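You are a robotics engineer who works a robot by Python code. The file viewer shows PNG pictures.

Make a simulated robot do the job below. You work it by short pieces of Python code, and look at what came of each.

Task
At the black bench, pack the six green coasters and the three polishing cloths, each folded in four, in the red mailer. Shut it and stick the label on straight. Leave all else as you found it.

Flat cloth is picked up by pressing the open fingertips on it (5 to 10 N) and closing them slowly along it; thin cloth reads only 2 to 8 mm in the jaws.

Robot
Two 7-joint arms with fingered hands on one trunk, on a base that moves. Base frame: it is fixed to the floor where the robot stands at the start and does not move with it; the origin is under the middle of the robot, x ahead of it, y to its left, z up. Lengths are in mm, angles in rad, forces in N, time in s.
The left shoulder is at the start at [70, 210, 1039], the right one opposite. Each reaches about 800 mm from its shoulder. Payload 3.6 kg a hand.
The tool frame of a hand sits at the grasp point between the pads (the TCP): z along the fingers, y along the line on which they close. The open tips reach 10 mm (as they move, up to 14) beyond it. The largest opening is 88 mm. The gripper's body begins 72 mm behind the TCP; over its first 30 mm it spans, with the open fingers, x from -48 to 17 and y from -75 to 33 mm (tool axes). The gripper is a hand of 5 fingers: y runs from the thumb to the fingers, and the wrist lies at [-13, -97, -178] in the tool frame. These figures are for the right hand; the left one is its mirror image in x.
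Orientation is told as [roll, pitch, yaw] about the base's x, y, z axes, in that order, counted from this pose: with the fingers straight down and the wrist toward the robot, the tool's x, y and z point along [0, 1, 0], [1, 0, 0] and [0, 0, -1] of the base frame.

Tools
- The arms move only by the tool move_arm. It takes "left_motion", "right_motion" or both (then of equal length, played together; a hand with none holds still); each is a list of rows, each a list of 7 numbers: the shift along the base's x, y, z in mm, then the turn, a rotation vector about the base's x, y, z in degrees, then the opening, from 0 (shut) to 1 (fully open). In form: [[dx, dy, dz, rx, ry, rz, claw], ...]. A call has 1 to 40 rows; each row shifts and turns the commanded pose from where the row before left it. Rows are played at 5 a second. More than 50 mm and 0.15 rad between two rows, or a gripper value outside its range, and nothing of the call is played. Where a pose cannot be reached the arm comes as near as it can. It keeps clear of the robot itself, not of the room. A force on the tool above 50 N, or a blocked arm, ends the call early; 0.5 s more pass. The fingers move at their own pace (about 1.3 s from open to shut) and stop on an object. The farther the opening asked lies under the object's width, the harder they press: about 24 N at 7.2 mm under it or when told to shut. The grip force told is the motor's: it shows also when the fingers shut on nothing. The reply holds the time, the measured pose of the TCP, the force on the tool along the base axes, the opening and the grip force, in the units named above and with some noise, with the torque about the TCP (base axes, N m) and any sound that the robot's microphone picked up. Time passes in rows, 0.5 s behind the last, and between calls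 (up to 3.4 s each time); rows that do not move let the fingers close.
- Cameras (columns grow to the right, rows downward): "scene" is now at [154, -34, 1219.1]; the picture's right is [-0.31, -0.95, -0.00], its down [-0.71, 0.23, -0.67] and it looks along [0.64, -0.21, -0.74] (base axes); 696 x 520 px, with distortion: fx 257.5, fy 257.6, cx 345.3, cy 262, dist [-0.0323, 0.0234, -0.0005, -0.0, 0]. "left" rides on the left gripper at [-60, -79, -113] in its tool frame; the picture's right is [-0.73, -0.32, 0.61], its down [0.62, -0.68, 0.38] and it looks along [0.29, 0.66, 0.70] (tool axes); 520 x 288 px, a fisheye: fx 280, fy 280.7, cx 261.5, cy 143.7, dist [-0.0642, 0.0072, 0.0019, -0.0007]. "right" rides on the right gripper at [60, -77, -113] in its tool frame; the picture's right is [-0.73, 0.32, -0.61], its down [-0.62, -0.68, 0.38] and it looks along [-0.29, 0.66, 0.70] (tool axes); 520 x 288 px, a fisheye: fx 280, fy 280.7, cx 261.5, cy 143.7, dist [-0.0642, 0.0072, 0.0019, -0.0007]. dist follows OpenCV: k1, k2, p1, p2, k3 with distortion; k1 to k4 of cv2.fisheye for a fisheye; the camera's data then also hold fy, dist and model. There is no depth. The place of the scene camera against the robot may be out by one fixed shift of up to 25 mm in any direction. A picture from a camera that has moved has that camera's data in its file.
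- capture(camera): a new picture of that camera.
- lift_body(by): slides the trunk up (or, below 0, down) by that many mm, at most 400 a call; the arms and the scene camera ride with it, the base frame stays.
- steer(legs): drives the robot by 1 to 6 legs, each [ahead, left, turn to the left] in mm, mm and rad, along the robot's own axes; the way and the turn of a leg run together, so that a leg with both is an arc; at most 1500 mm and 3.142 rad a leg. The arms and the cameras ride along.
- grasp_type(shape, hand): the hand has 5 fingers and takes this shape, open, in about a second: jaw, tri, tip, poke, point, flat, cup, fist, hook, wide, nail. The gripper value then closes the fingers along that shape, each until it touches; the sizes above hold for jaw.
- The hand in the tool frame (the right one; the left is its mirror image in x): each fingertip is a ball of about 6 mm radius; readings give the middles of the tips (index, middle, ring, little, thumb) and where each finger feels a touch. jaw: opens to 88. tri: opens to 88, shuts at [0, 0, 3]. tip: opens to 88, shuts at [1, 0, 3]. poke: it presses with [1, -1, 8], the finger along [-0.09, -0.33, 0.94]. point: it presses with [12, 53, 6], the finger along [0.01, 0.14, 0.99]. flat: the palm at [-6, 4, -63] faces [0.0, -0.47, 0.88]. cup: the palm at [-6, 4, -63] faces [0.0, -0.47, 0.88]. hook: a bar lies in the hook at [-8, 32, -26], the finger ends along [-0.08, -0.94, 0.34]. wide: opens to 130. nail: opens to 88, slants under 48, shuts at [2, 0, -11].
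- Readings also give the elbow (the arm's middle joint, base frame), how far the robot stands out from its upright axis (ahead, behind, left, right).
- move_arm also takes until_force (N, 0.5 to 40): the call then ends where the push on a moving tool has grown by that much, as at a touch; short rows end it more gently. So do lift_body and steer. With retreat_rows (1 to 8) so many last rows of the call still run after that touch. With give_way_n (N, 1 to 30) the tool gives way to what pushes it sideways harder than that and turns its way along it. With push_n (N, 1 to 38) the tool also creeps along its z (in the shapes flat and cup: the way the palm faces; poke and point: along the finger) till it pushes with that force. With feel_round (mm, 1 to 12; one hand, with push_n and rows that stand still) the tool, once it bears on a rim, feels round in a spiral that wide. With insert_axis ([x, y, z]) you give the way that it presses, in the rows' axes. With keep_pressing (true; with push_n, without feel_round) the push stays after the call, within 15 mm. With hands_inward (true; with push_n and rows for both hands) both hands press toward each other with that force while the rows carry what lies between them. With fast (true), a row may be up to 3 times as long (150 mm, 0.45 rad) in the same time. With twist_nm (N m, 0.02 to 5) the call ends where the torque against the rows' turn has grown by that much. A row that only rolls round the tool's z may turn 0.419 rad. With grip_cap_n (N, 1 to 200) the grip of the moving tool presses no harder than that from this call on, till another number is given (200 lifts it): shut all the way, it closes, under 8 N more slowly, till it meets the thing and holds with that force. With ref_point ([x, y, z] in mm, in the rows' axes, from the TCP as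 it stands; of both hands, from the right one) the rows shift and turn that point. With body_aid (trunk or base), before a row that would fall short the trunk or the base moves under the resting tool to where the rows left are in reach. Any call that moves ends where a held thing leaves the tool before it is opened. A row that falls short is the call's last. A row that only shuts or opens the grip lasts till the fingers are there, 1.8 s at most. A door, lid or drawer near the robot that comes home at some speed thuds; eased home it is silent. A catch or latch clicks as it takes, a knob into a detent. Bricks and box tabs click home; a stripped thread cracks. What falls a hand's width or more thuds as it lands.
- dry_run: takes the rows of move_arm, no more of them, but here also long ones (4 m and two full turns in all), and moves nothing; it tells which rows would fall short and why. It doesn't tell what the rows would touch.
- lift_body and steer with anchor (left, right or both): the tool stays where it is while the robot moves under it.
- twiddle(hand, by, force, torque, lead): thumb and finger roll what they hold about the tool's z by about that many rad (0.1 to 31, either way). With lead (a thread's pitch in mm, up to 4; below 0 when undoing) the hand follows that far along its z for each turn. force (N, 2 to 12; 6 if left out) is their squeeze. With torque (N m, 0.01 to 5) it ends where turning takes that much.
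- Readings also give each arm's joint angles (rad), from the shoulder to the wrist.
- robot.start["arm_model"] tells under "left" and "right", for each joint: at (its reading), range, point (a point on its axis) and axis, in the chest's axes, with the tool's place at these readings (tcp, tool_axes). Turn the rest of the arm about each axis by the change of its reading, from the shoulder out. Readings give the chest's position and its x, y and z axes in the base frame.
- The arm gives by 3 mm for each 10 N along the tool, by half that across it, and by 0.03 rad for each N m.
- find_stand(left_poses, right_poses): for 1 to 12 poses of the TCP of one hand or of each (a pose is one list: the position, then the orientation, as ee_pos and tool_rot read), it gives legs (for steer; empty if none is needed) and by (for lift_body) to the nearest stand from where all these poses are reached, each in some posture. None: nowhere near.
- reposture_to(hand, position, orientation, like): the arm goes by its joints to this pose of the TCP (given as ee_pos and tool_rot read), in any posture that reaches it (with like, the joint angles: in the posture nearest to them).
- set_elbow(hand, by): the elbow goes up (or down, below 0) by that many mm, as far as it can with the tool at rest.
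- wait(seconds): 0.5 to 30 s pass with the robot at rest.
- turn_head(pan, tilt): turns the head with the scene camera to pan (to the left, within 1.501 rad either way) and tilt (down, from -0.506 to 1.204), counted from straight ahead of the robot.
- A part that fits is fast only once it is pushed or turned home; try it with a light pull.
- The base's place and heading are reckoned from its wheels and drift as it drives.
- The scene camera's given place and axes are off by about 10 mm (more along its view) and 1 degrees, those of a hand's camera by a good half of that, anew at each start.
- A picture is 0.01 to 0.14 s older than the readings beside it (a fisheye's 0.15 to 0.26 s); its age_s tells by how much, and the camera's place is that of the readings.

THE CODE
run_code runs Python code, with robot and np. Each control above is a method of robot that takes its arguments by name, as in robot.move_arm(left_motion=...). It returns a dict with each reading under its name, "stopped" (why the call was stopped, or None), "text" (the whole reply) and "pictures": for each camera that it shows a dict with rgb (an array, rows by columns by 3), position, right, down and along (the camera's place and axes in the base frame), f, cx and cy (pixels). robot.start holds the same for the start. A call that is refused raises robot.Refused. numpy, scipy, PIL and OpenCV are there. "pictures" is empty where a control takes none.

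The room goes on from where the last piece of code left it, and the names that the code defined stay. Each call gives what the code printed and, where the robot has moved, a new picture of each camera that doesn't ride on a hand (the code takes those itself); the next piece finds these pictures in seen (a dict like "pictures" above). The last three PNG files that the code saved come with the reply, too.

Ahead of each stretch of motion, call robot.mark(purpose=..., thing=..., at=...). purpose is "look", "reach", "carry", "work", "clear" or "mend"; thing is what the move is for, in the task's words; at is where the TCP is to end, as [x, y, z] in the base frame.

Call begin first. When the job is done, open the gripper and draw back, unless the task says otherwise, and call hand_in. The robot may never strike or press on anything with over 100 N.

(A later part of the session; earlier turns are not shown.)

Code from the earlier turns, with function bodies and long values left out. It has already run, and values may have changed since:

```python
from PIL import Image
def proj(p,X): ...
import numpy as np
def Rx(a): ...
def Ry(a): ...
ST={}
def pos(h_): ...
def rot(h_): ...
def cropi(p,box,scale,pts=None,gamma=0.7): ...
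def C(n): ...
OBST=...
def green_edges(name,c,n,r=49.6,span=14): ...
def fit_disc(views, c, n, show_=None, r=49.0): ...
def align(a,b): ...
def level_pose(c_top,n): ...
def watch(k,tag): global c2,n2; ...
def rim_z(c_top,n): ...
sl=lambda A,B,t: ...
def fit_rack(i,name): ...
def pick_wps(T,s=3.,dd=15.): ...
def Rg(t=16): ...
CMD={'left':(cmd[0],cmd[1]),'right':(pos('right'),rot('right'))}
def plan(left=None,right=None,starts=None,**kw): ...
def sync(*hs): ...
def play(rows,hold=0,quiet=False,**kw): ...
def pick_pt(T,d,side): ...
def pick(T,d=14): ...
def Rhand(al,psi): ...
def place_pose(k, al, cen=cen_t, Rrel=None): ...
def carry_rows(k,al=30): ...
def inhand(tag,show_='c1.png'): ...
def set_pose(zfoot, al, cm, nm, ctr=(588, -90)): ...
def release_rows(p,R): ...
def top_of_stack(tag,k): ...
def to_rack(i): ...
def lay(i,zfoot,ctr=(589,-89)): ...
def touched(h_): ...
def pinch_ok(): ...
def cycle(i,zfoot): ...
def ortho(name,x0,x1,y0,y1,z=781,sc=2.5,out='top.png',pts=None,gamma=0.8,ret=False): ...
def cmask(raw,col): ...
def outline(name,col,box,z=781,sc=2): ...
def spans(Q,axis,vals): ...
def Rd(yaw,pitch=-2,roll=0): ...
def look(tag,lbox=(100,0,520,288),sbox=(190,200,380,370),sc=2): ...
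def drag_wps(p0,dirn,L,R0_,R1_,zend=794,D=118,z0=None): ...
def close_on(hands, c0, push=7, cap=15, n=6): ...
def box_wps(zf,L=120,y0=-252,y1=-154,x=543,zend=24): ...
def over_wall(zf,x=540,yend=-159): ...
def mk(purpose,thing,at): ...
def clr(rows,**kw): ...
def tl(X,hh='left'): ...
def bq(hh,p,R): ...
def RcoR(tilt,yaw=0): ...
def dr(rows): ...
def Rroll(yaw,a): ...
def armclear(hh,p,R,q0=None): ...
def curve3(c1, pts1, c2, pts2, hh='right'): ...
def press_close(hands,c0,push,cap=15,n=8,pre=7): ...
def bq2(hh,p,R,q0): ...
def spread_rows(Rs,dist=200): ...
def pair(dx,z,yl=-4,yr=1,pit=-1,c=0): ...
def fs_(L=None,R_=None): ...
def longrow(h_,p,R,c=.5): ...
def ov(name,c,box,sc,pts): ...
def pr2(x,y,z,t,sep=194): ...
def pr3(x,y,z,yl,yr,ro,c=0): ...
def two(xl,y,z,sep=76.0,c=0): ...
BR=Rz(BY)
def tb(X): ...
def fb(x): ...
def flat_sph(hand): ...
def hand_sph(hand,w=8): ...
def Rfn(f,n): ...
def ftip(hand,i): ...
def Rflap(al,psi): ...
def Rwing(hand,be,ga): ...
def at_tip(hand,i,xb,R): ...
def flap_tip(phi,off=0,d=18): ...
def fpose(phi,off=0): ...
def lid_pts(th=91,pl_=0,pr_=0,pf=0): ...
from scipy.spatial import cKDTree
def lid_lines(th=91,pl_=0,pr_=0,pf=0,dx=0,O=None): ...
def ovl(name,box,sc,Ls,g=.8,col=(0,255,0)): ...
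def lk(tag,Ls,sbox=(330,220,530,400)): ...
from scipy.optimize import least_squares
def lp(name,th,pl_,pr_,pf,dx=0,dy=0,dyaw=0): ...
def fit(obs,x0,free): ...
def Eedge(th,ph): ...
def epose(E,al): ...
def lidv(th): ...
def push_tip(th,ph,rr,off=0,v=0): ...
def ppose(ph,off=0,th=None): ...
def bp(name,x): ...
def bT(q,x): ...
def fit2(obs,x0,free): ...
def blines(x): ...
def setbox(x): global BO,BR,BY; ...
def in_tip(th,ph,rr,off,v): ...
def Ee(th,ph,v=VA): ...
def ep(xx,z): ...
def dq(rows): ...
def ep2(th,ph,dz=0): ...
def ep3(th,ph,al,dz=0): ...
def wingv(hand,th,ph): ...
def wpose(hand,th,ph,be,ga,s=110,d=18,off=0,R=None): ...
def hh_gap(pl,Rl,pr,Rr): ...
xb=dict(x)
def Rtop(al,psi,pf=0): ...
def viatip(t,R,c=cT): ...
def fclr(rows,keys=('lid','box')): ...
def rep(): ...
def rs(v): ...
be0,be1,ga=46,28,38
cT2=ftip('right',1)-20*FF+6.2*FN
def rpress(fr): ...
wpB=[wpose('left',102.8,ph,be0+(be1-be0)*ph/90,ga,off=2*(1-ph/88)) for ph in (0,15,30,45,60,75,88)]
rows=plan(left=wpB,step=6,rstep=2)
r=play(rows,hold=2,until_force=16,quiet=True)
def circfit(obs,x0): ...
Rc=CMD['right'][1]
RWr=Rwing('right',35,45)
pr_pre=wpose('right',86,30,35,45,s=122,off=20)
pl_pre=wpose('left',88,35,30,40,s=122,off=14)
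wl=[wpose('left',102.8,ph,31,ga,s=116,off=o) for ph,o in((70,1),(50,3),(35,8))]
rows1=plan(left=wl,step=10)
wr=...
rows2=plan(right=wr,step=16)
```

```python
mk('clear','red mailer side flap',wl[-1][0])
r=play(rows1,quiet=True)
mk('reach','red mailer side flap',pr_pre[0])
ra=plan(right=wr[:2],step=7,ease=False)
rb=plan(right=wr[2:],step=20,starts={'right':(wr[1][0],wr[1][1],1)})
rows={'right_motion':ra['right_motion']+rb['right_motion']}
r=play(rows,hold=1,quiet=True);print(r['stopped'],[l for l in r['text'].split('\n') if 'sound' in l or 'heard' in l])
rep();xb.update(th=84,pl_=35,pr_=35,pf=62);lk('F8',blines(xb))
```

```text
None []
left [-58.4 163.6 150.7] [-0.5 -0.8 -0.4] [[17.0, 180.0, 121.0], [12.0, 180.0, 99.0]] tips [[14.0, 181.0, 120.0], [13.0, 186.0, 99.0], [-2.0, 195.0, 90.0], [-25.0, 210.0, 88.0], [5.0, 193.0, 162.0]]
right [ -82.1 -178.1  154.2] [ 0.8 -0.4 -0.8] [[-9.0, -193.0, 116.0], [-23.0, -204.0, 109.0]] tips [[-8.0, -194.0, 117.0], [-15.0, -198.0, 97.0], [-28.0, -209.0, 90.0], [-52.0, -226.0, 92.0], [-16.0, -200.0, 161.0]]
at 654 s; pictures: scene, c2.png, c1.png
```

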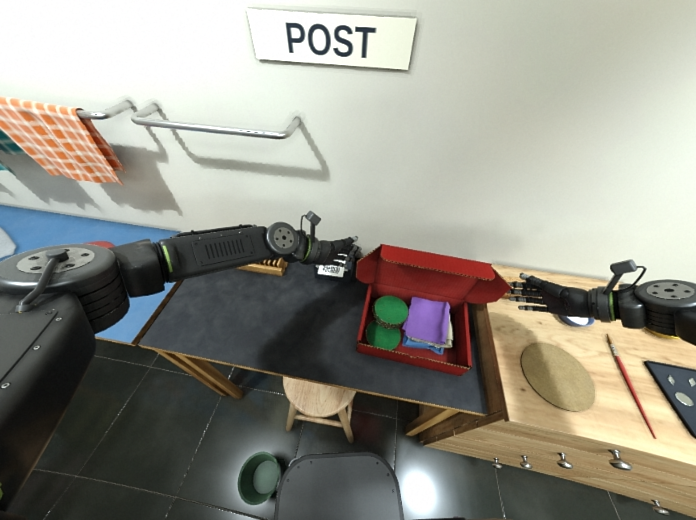

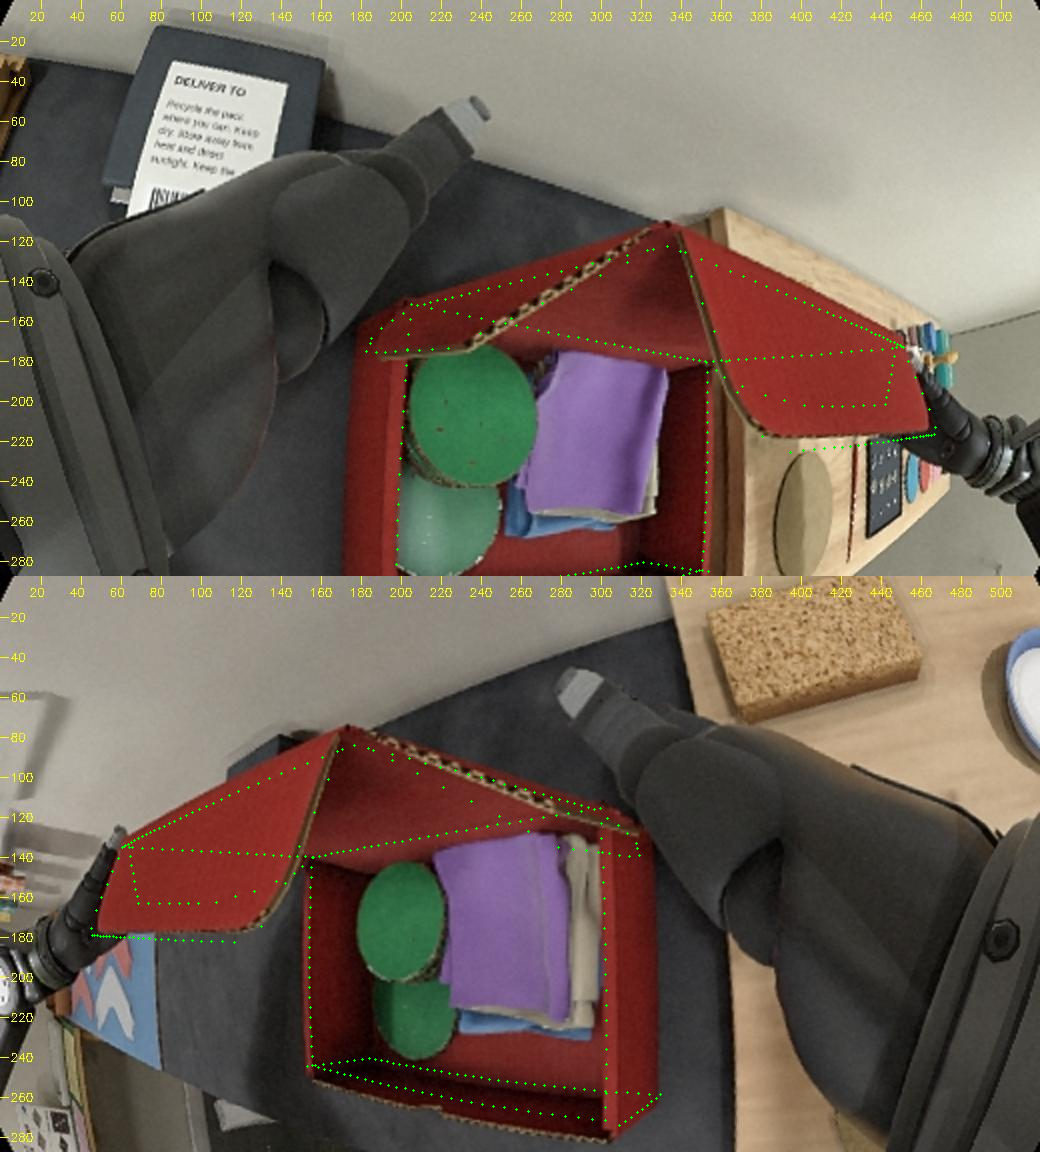

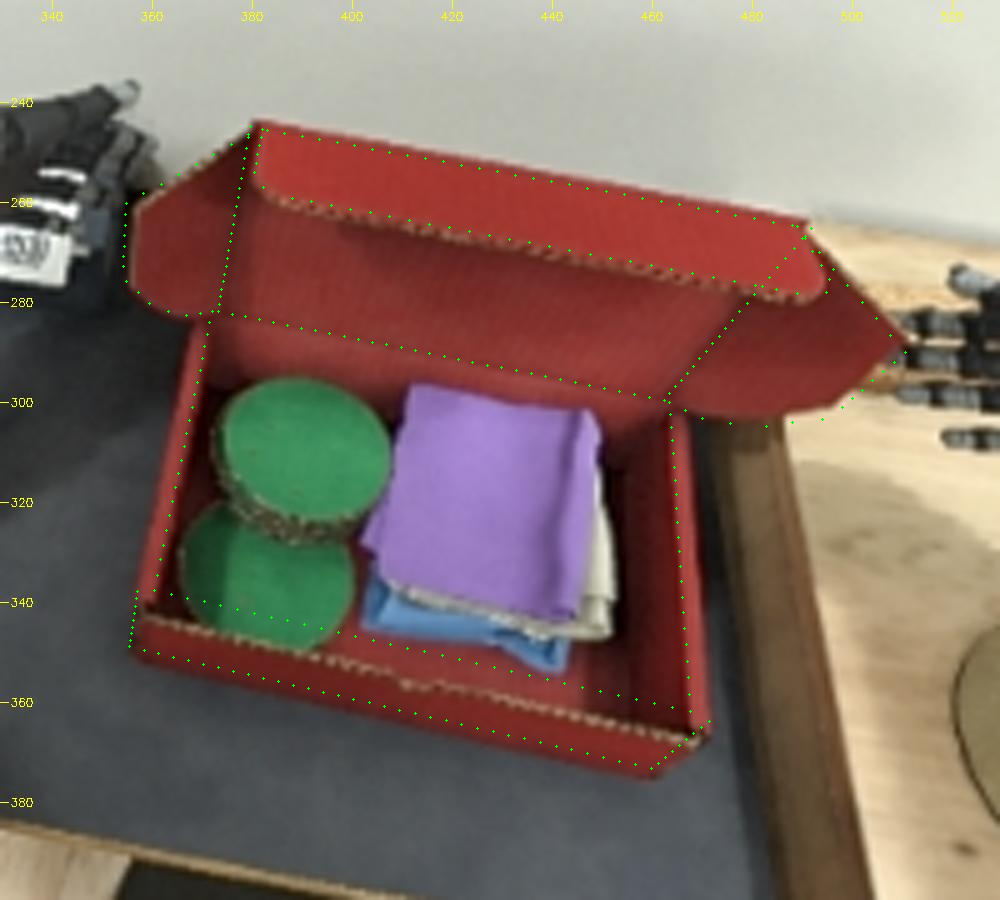

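```python
obs=[('sF8','TL',(380.3,243.8)),('sF8','TR',(491.5,263.5)),('sF8','wR',(510.8,288.5)),('sF8','wL',(356.5,260.8)),('sF8','HR',(463,301)),('sF8','fL',(382.5,258)),('sF8','fR',(494,278.5)),('sF8',np.array([-182,-140,-76.]),(461,375)),('sF8',np.array([-182,140,-76.]),(356.3,351.3)),
('lF8','TL',(333,111)),('lF8','wL',(234,174)),('lF8','fL',(376,212)),('lF8','TR',(453,173)),('rF8','TR',(174,75)),('rF8','wR',(278,116)),('rF8','fR',(131,171)),('rF8','TL',(60,135)),('rF8','HL',(153,140))]
x=fit2(obs,dict(th=85,pf=63,pr_=35,pl_=35),['th','pr_','pl_','pf','dx','dy','dyaw']);xb=dict(x);setbox(xb)
def wtip(hand,th,ph,s,w,off=0):
    o,ew,es,Nw=wingv(hand,th,ph);return o+w*ew+s*es+(7.7+off)*Nw
def wp2(hand,th,ph,be,ga,s=125,w=48,off=0):
    R=Rwing(hand,be,ga);return (at_tip(hand,0,wtip(hand,th,ph,s,w,off),R),R,1)
for h in('left','right'):
    for th,ph,be,ga in[(85,35,50,45),(85,90,35,45),(60,90,35,50),(45,90,35,50),(32,90,35,50),(32,90,45,45),(32,90,40,60)]:
        p,R,_=wp2(h,th,ph,be,ga);S=flat_sph(h);W=tb(p+S[:,:3]@R.T)
        print(h,th,ph,be,ga,tb(p).round(0),bq(h,p,R),'lowest',(W[:,2]-S[:,3]).min().round(0))
```

```text
{'th': 86.3, 'pr_': 27.6, 'pl_': 40.7, 'pf': 67.8, 'dx': -2.0, 'dy': 1.9, 'dyaw': -0.2} [-1. -0.  1.  1.  1. -2. -0. -0.  1. -0. -0. -1. -1. -1. -1.  0. -1. -1. -3.  2. -5.  1. -0. -2. -1. -3.  4.  2.  3.  1.  2. -2.  0. -3.  2.  2.]
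box [ 680.5 -167.6  856. ] -5.9
left 85 35 50 45 [-107.  174.  159.] (0.56, [1.33, 0.46, -1.7, 1.3, 2.3, -0.85, 0.67]) lowest 89.0
left 85 90 35 45 [-132.  118.  157.] (0.78, [1.17, 0.52, -1.54, 1.67, 1.6, -0.63, 1.45]) lowest 87.0
left 60 90 35 50 [-174.  116.  126.] (0.73, [1.14, 0.56, -1.6, 1.78, 1.46, -0.64, 1.62]) lowest 54.0
left 45 90 35 50 [-193.  116.   96.] (0.72, [1.09, 0.58, -1.64, 1.8, 1.39, -0.58, 1.64]) lowest 24.0
left 32 90 35 50 [-202.  116.   68.] (0.75, [1.05, 0.57, -1.69, 1.77, 1.36, -0.52, 1.61]) lowest -5.0
left 32 90 45 45 [-207.  132.   63.] (0.85, [1.06, 0.58, -1.7, 1.66, 1.81, -0.52, 1.01]) lowest -7.0
left 32 90 40 60 [-198.  118.   75.] (0.63, [1.1, 0.49, -1.63, 1.68, 1.53, -0.78, 1.51]) lowest 1.0
right 85 35 50 45 [-107. -174.  159.] (0.32, [0.37, 1.53, -0.82, 1.56, 2.54, -0.98, 0.27]) lowest 89.0
right 85 90 35 45 [-132. -118.  157.] (0.41, [1.17, 1.66, -1.73, 1.95, 2.45, -0.5, 0.56]) lowest 87.0
right 60 90 35 50 [-174. -116.  126.] (0.47, [0.88, 1.69, -1.58, 2.04, 2.39, -0.41, 0.6]) lowest 54.0
right 45 90 35 50 [-193. -116.   96.] (0.44, [1.22, 1.67, -2.0, 2.03, 2.42, -0.35, 0.49]) lowest 24.0
right 32 90 35 50 [-202. -116.   68.] (0.25, [1.43, 1.62, -2.31, 1.99, 2.6, -0.3, 0.27]) lowest -5.0
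right 32 90 45 45 [-207. -132.   63.] None lowest -7.0
right 32 90 40 60 [-198. -118.   75.] (0.54, [0.32, 1.59, -1.09, 1.97, 2.16, -0.5, 0.79]) lowest 1.0
at 654 s; pictures: none, as the robot has not moved
```

```python
sync('left');sync('right')
def both(L,s=137,w=48): return dict(left=[wp2('left',th,ph,be,ga,s,w,off) for th,ph,be,ga,off in L],right=[wp2('right',th,ph,be,ga,s,w,off) for th,ph,be,ga,off in L])
SQ=[(87,27,44,48,6),(87,42,43,48,1),(86,56,41,49,0),(85,70,39,50,0),(84,84,37,51,0),(82,97,35,52,0)]
LO=[(72,97,35,52,0),(62,97,35,53,0),(52,97,35,54,0),(42,97,35,55,0),(34,97,35,55,0)]
rows=plan(**both(SQ+LO),step=12);dr(rows)
rows=plan(**both(SQ),step=7,rstep=2.5);fclr(rows)
```

```text
22 every row is in reach
[[ 33  32  32  32  29  25  21  15   9   2  -4  -4   1   7  13  19  23  20  18  17]
 [101 104 108 112 116 118 118 118 116 114 113 111 109 107 105 104 102 101 100  99]
 [ 20  18  16  14  12   9   6   2  -4  -5   1   7  13  19  24  27  23  20  18  17]
 [109 110 113 115 117 118 118 118 116 114 113 111 109 107 105 104 102 101 100  99]
 [365 362 359 356 353 349 344 340 335 328 321 314 306 298 289 279 269 259 251 247]]
at 654 s; pictures: scene
```

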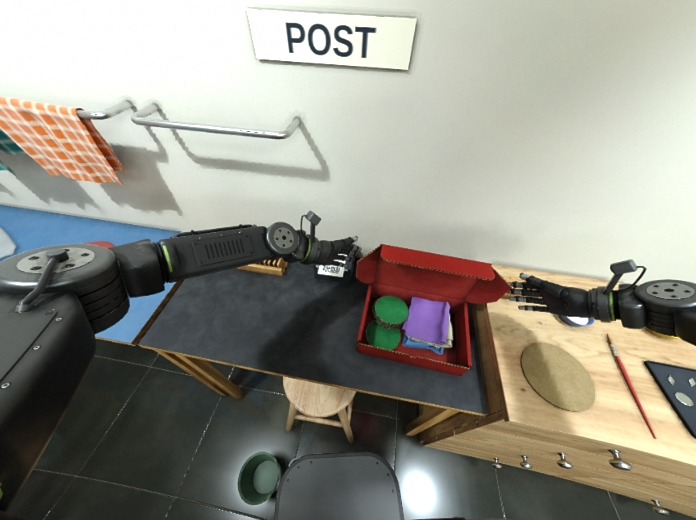

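```python
mk('work','red mailer side flaps',both(SQ)['left'][-1][0])
r=play(rows,hold=2,quiet=True);print(r['stopped'])
rep();lk('F9',blines(dict(xb,th=82,pl_=93,pr_=93)))
```

```text
None
left [-135.   110.5  171.5] [0.3 2.2 0.1] [[-64.0, 127.0, 129.0]] tips [[-65.0, 131.0, 129.0], [-74.0, 134.0, 110.0], [-89.0, 147.0, 105.0], [-111.0, 163.0, 110.0], [-68.0, 134.0, 174.0]]
right [-135.2 -109.9  171.8] [ 1.6 -3.7 -1.8] [[-66.0, -127.0, 130.0]] tips [[-65.0, -131.0, 130.0], [-74.0, -136.0, 110.0], [-89.0, -147.0, 106.0], [-112.0, -163.0, 111.0], [-70.0, -133.0, 174.0]]
at 659 s; pictures: scene, c2.png, c1.png
```

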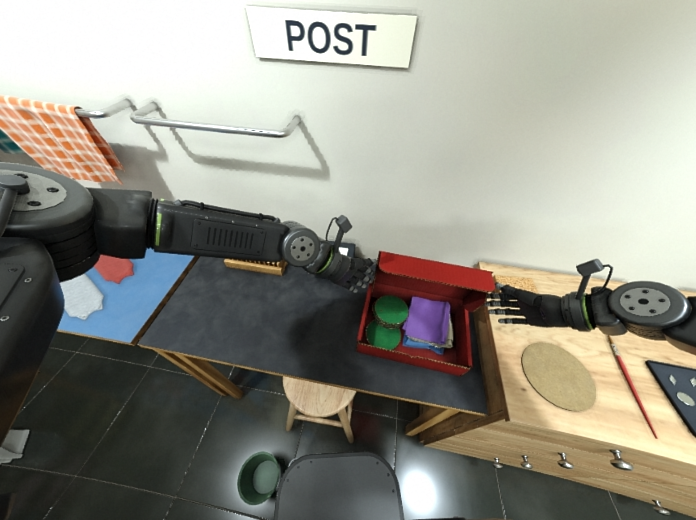

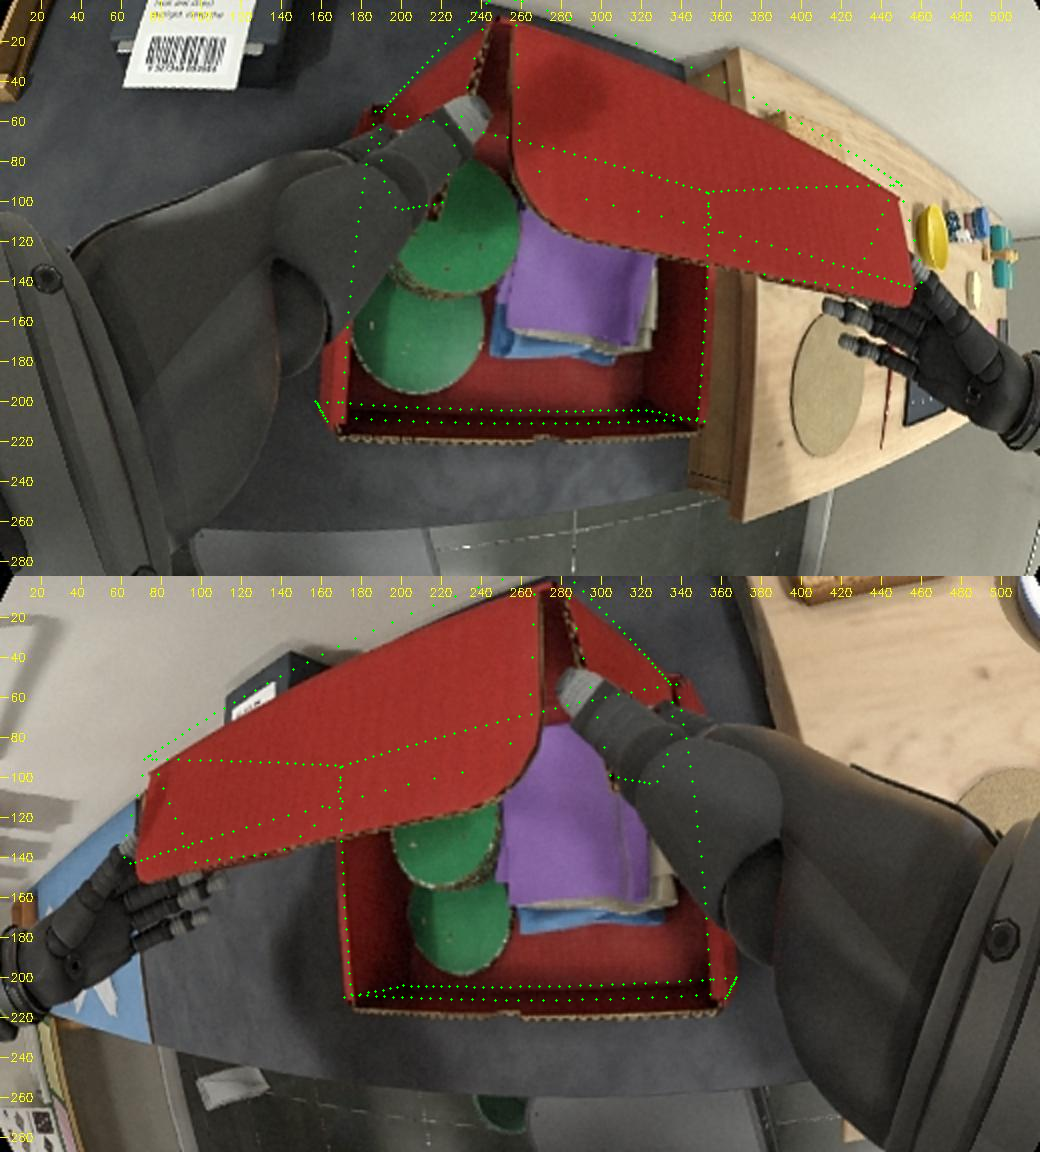

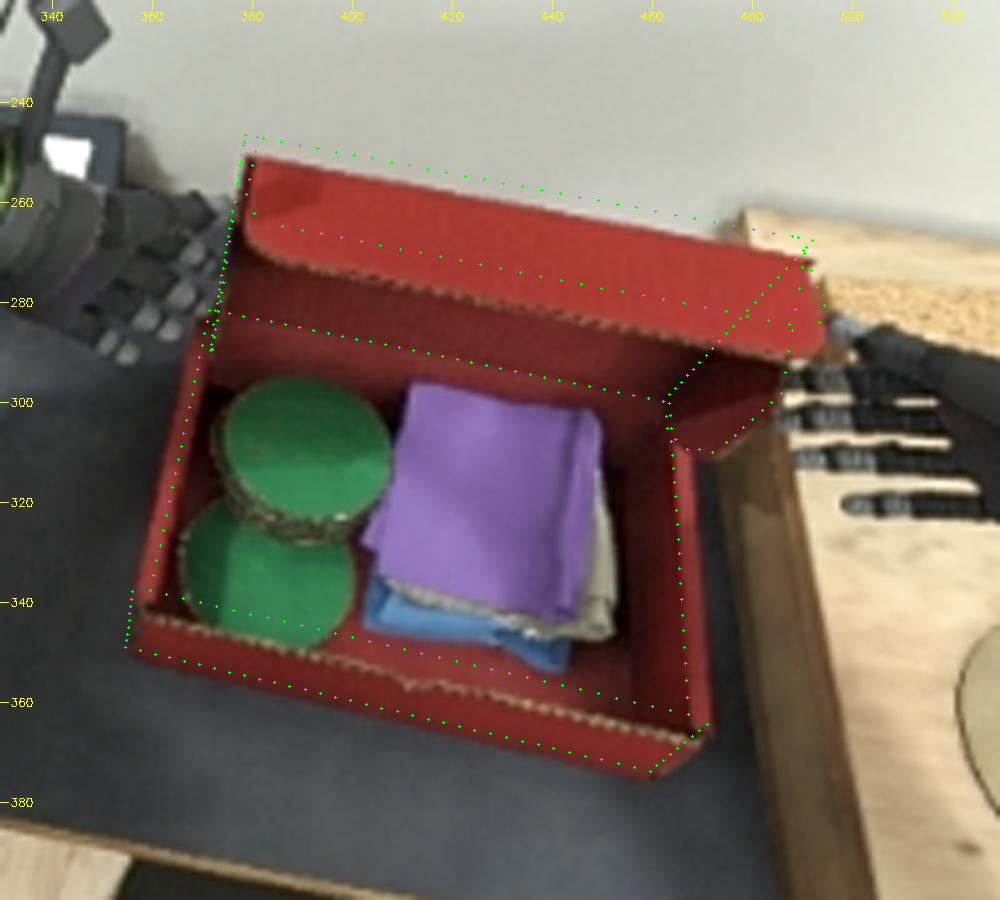

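```python
def wp3(hand,th,ph,be,ga,ro,s=137,w=48,off=0):
    R=BR@Rx(ro*(1 if hand=='right' else -1))@BR.T@Rwing(hand,be,ga);return (at_tip(hand,0,wtip(hand,th,ph,s,w,off),R),R,1)
LO=[(72,97,35,52,4,136.5),(62,97,35,53,7,136),(52,97,35,54,8,136),(42,97,35,55,8,136),(33,97,35,55,8,136)]
W={h:[wp3(h,*a) for a in LO] for h in('left','right')}
rows=plan(**W,step=6.5,rstep=2.5);dr(rows)
for h in W: print([tb(W[h][-1][0]+W[h][-1][1]@ftip(h,i)).round(0).tolist() for i in range(5)])
fclr(rows,('box','dresser'))
```

```text
20 every row is in reach
[[-140.0, 130.0, 35.0], [-148.0, 133.0, 16.0], [-163.0, 145.0, 9.0], [-186.0, 160.0, 14.0], [-141.0, 138.0, 78.0]]
[[-140.0, -130.0, 35.0], [-148.0, -133.0, 16.0], [-163.0, -145.0, 9.0], [-186.0, -160.0, 14.0], [-141.0, -138.0, 78.0]]
[[ 97  93  90  86  81  77  72  67  62  57  51  46  40  35  29  23  17  11   7   5]
 [349 348 347 346 345 343 342 341 340 339 338 337 336 336 335 334 333 332 331 331]
 [ 97  93  90  86  81  77  72  67  62  57  51  46  40  35  29  23  17  11   7   5]
 [115 112 108 105 101  97  93  89  84  80  76  72  67  63  59  55  52  48  46  45]
 [247 247 247 247 247 247 247 247 247 248 247 247 247 247 247 247 247 247 247 247]]
at 659 s; pictures: scene
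```

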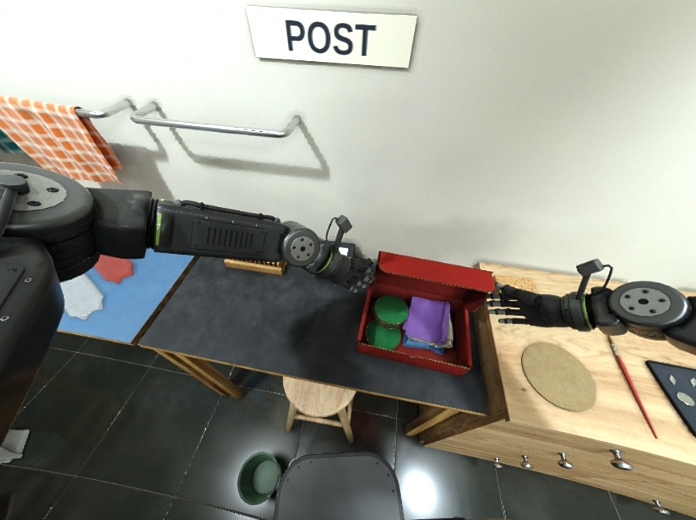

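```python
mk('work','red mailer lid',W['left'][2][0])
rows=plan(left=W['left'][:3],right=W['right'][:3],step=6.5,rstep=2.5)
r=play(rows,hold=1,quiet=True);print(r['stopped'])
rep();lk('G1',blines(dict(xb,th=48,pl_=93,pr_=93)))
```

```text
None
left [-189.7  115.6  124.6] [-0.1  1.1 -0.2] [[-117.0, 131.0, 79.0]] tips [[-116.0, 136.0, 78.0], [-131.0, 131.0, 60.0], [-146.0, 143.0, 53.0], [-167.0, 160.0, 56.0], [-123.0, 139.0, 122.0]]
right [-189.3 -115.7  124.4] [ 1.4 -2.1  0.7] [[-122.0, -124.0, 79.0]] tips [[-123.0, -128.0, 79.0], [-130.0, -134.0, 59.0], [-144.0, -145.0, 53.0], [-168.0, -161.0, 57.0], [-124.0, -139.0, 122.0]]
at 663 s; pictures: scene, c2.png, c1.png
```

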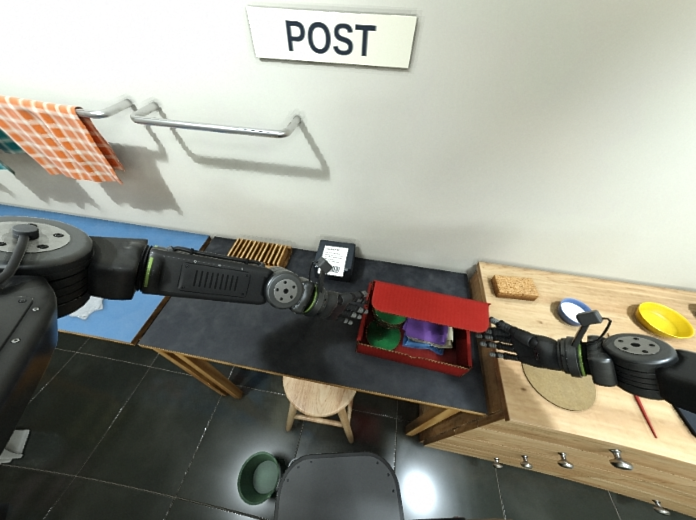

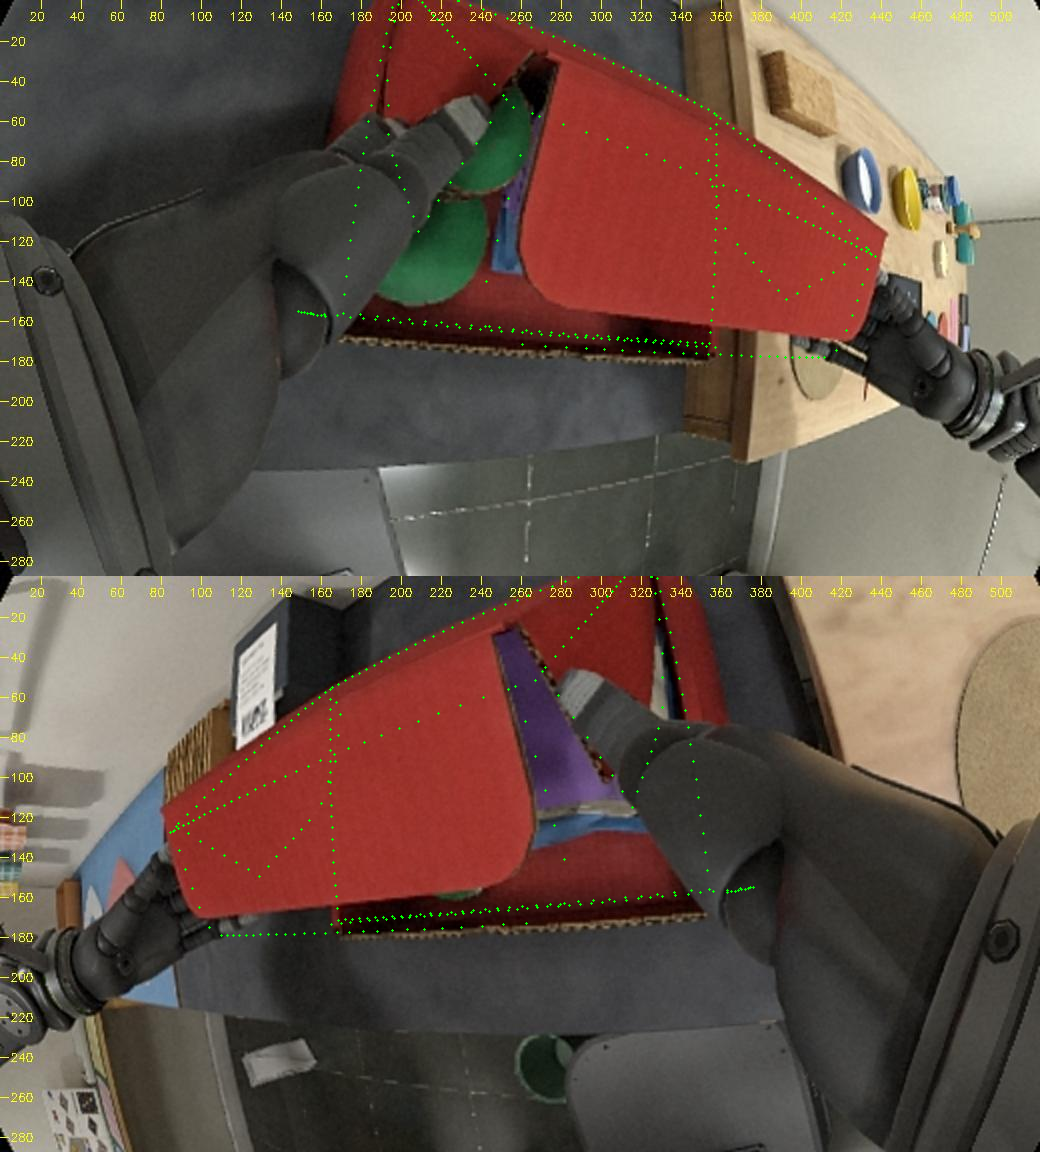

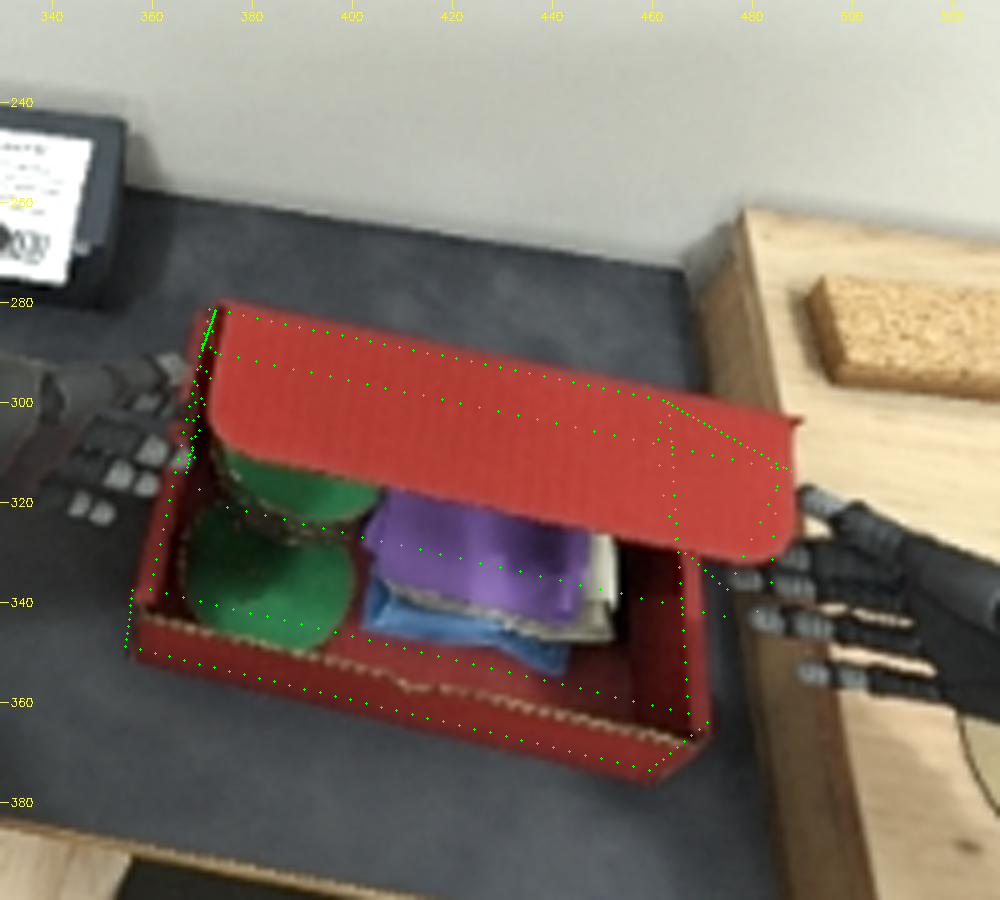

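```python
Image.fromarray(np.hstack([cropi('lG1',(140,0,300,130),4,None,.7),cropi('rG1',(230,0,390,130),4,None,.7)])).save('c2.png')
obs=[('sG1','TL',(373.5,279.5)),('sG1','TR',(490,303.8)),('sG1','fL',(374,307)),('sG1','fR',(485.5,329.5)),('sG1',np.array([-182,-140,-76.]),(461,376)),('sG1',np.array([-182,140,-76.]),(356.3,351.8)),
('lG1','TL',(269,26)),('lG1','TR',(443,118)),('lG1','fL',(266,141)),('lG1','fR',(423,168)),('rG1','TR',(255,23)),('rG1','TL',(79,117)),('rG1','fR',(262,140)),('rG1','fL',(96,168)),('rG1','wR',(301,101))]
x=fit2(obs,dict(th=55,pf=66,pr_=93,pl_=93),['th','pr_','pf','dx','dy','dyaw'])
print(ST['left_fingertips'],ST['right_fingertips'])
es,en=lidv(x['th'])
for h in('left','right'):
    for t in ST[h+'_fingertips']:
        q=tb(pos(h)+rot(h)@np.array(t))-[x['dx'],0,0];print(h,'s',round(q@es),'w',round(q@en),'v',round(q[1]))
```

```text
{'th': 53.7, 'pr_': 97.4, 'pf': 68.5, 'dx': -0.0, 'dy': -0.9, 'dyaw': 0.2} [-2.  3.  1.  3. -2.  2. -1.  4. -1. -1. -1. -2. -0. -1.  3. -2. -2.  1.  7. -3.  2. -3. -2.  0.  1.  1. -3. -2.  0.  1.]
[[-10.6, 84.4, -27.0], [9.4, 87.0, -13.7], [27.8, 81.8, -19.4], [46.1, 64.4, -30.1], [-33.7, 48.1, -39.3]] [[10.0, 78.9, -17.7], [-9.5, 88.6, -16.2], [-27.1, 82.4, -20.8], [-46.1, 62.8, -30.7], [33.8, 47.1, -38.6]]
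left s 132 w 47 v 136
left s 126 w 70 v 131
left s 129 w 86 v 143
left s 144 w 101 v 160
left s 171 w 27 v 139
right s 136 w 52 v -128
right s 124 w 70 v -134
right s 128 w 85 v -145
right s 146 w 101 v -161
right s 172 w 27 v -139
at 663 s; pictures: c2.png
```

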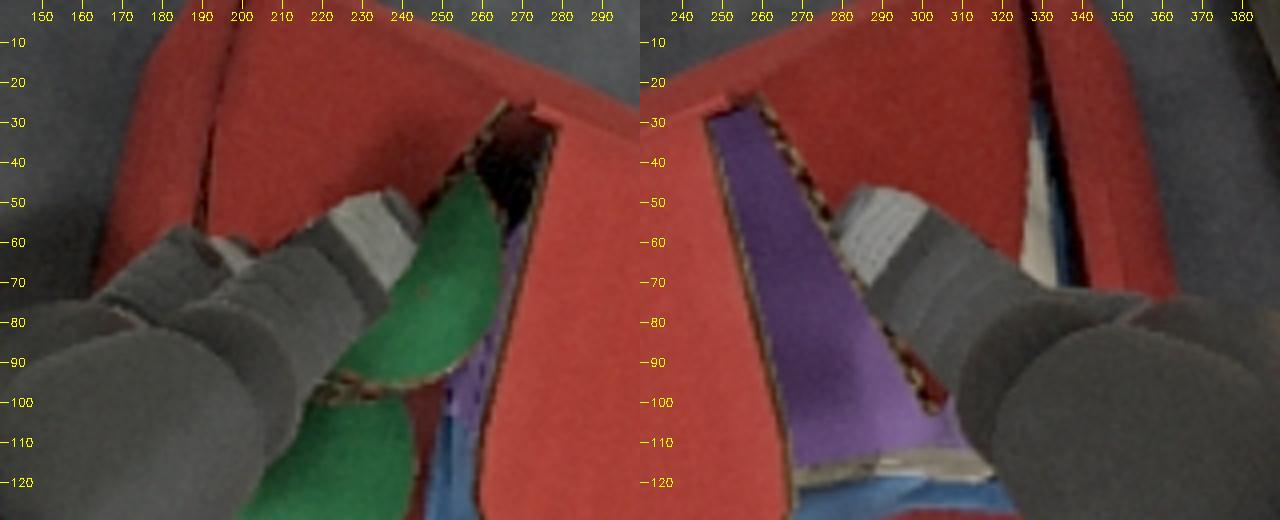

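```python
xb=dict(x);xb['pl_']=90;setbox(xb);th0=xb['th']
def lidc(q,th): es,en=lidv(th);return np.array([q@es,q@en,q[1]])
def lidp(s,w,v,th): es,en=lidv(th);return s*es+w*en+[0,v,0]
def rotb(R,ry=0,rx=0): return BR@Rx(rx)@Ry(ry)@BR.T@R
W={}
for h,sg in(('left',1),('right',-1)):
    p,R=CMD[h];i0=lidc(tb(p+R@ftip(h,0)),th0);print(h,i0.round(1),lidc(tb(p+R@ftip(h,4)),th0).round(1))
    R1=rotb(R,26,0);vi=sg*(127.5 if sg>0 else 129.0)
    w1=(at_tip(h,0,lidp(i0[0],i0[1],i0[2],th0),R1),R1,1)
    R2=rotb(R,26,sg*8.5);w2=(at_tip(h,0,lidp(i0[0],i0[1],vi,th0),R2),R2,1)
    t=lidc(tb(w2[0]+R2@ftip(h,4)),th0);print(' thumb',t.round(1))
    L=[w1,w2]
    for th in(47,40,33):
        R3=rotb(R,26-.6*(th0-th),sg*8.5);L+=[(at_tip(h,4,lidp(t[0],t[1],t[2],th),R3),R3,1)]
    W[h]=L;print(' end',[tb(L[-1][0]+L[-1][1]@ftip(h,i)).round(0).tolist() for i in range(5)],lidc(tb(L[-1][0]+L[-1][1]@ftip(h,0)),33).round(0))
rows=plan(**W,step=8,rstep=4);dr(rows);fclr(rows,('box',))
```

```text
box [ 680.5 -167.8  856. ] -5.6
left [134.3  50.6 130.5] [170.9  26.5 139.5]
 thumb [157.3  12.3 130.4]
 end [[-147.0, 128.0, 31.0], [-159.0, 133.0, 15.0], [-175.0, 146.0, 14.0], [-197.0, 160.0, 26.0], [-139.0, 130.0, 75.0]] [140.  54. 128.]
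right [ 134.8   51.3 -129.1] [ 171.5   27.3 -138. ]
 thumb [ 157.9   13.1 -131.9]
 end [[-148.0, -129.0, 31.0], [-160.0, -135.0, 15.0], [-176.0, -147.0, 14.0], [-198.0, -161.0, 26.0], [-140.0, -132.0, 75.0]] [ 141.   54. -129.]
19 every row is in reach
[[ 47  49  52  55  57  59  59  59  59  57  51  45  39  34  28  22  16  12   9]
 [ 47  49  52  54  57  59  59  59  59  57  51  45  39  33  28  22  16  11   9]
 [247 247 248 248 248 248 247 247 243 244 244 244 245 245 245 245 245 245 245]]
at 663 s; pictures: scene
```

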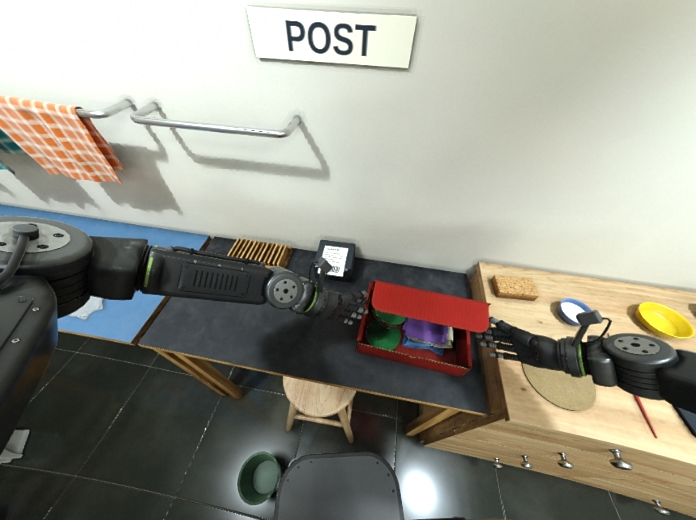

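```python
mk('work','red mailer side flaps',W['left'][1][0])
r=play(plan(left=W['left'][:2],right=W['right'][:2],step=10,rstep=4),hold=1,quiet=True);print(r['stopped'])
rep();lk('G2',blines(xb))
```

```text
None
left [-161.4  104.3  146.8] [ 1.   3.7 -0.8] [[-100.0, 125.0, 117.0]] tips [[-120.0, 130.0, 78.0], [-136.0, 133.0, 66.0], [-153.0, 144.0, 68.0], [-171.0, 159.0, 83.0], [-102.0, 133.0, 120.0]]
right [-162.1 -105.1  147.4] [ 0.7 -6.1  1.3] [[-101.0, -127.0, 118.0]] tips [[-122.0, -130.0, 79.0], [-137.0, -136.0, 66.0], [-153.0, -146.0, 69.0], [-172.0, -160.0, 85.0], [-104.0, -135.0, 119.0]]
at 666 s; pictures: scene, c2.png, c1.png
```

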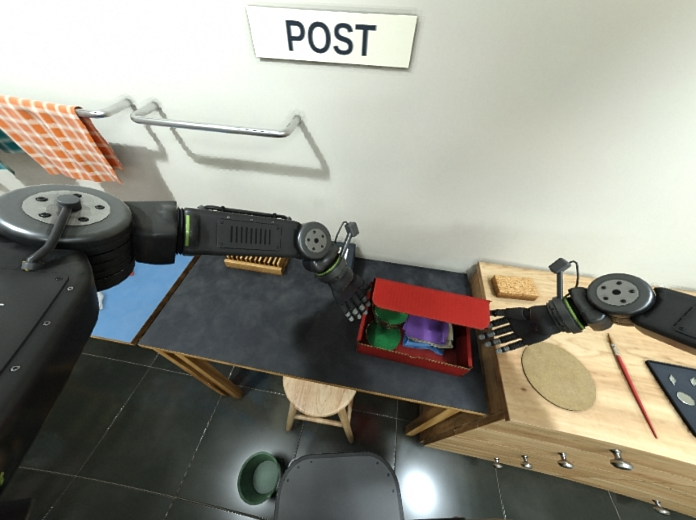

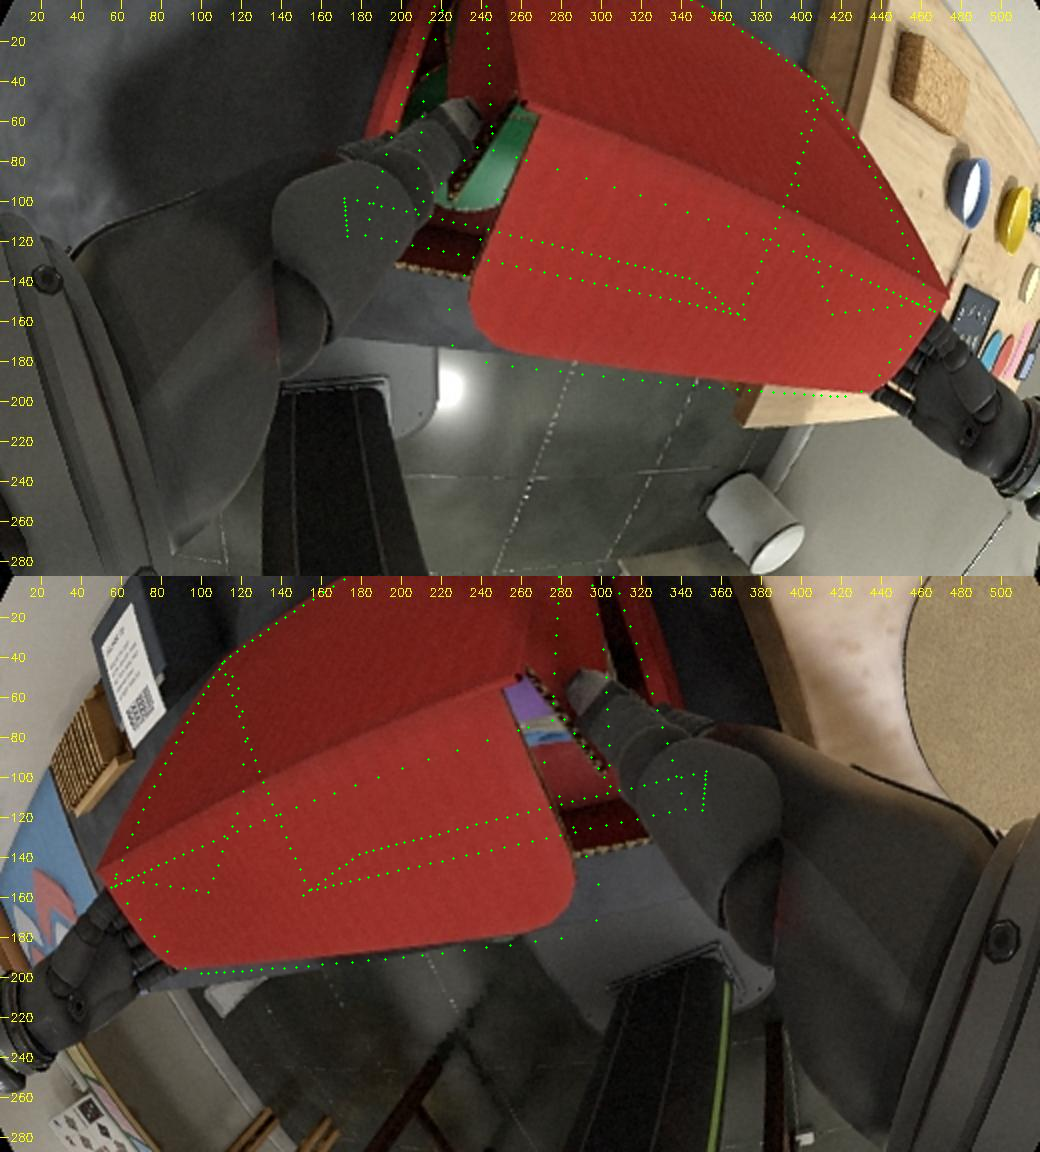

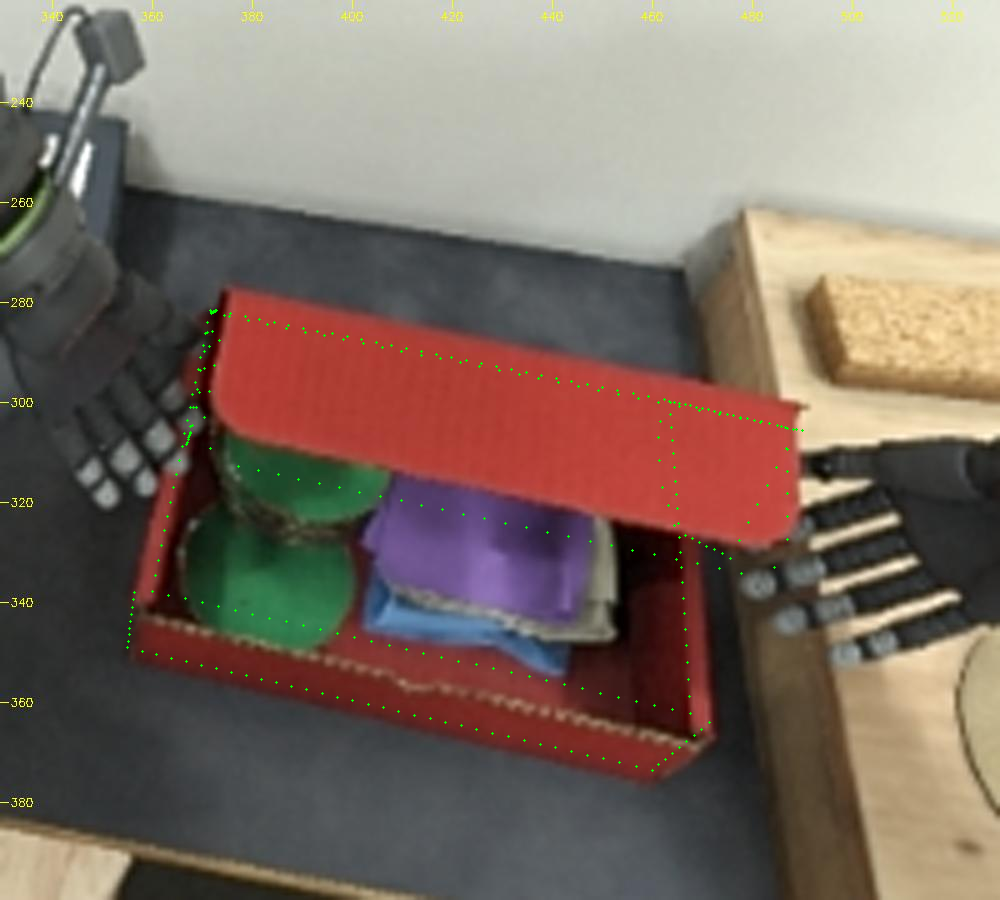

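```python
W2={}
for h,sg in(('left',1),('right',-1)):
    p,R=CMD[h];t=lidc(tb(p+R@ftip(h,4)),th0);L=[]
    for th in(47,41,36,31):
        R3=rotb(R,-.5*(th0-th),0);L+=[(at_tip(h,4,lidp(t[0]-1*(th0-th)/23,t[1],t[2],th),R3),R3,1)]
    W2[h]=L
rows=plan(**W2,step=6,rstep=2.5);fclr(rows,('box',))
if dr(rows):
    mk('work','red mailer lid',W2['left'][-1][0])
    r=play(rows,hold=1,quiet=True);print(r['stopped'])
rep();lk('G3',blines(dict(xb,th=35,pl_=100,pr_=100)))
```

```text
[[ 57  53  49  45  41  37  32  28  24  19  14  10   6   4]
 [ 57  53  49  45  41  37  32  28  23  19  14   9   6   4]
 [244 244 244 244 244 244 244 244 244 244 244 244 244 244]]
14 every row is in reach
None
left [-204.4  102.9   86. ] [-0.1 -0.5 -0.4] [[-138.0, 123.0, 68.0]] tips [[-151.0, 128.0, 26.0], [-163.0, 132.0, 11.0], [-181.0, 142.0, 10.0], [-201.0, 157.0, 21.0], [-142.0, 130.0, 71.0]]
right [-204.4 -102.9   85.5] [ 1.7 -0.5 -0.5] [[-139.0, -125.0, 68.0]] tips [[-152.0, -128.0, 26.0], [-164.0, -133.0, 10.0], [-180.0, -144.0, 10.0], [-202.0, -158.0, 23.0], [-141.0, -130.0, 71.0]]
at 670 s; pictures: scene, c2.png, c1.png
```

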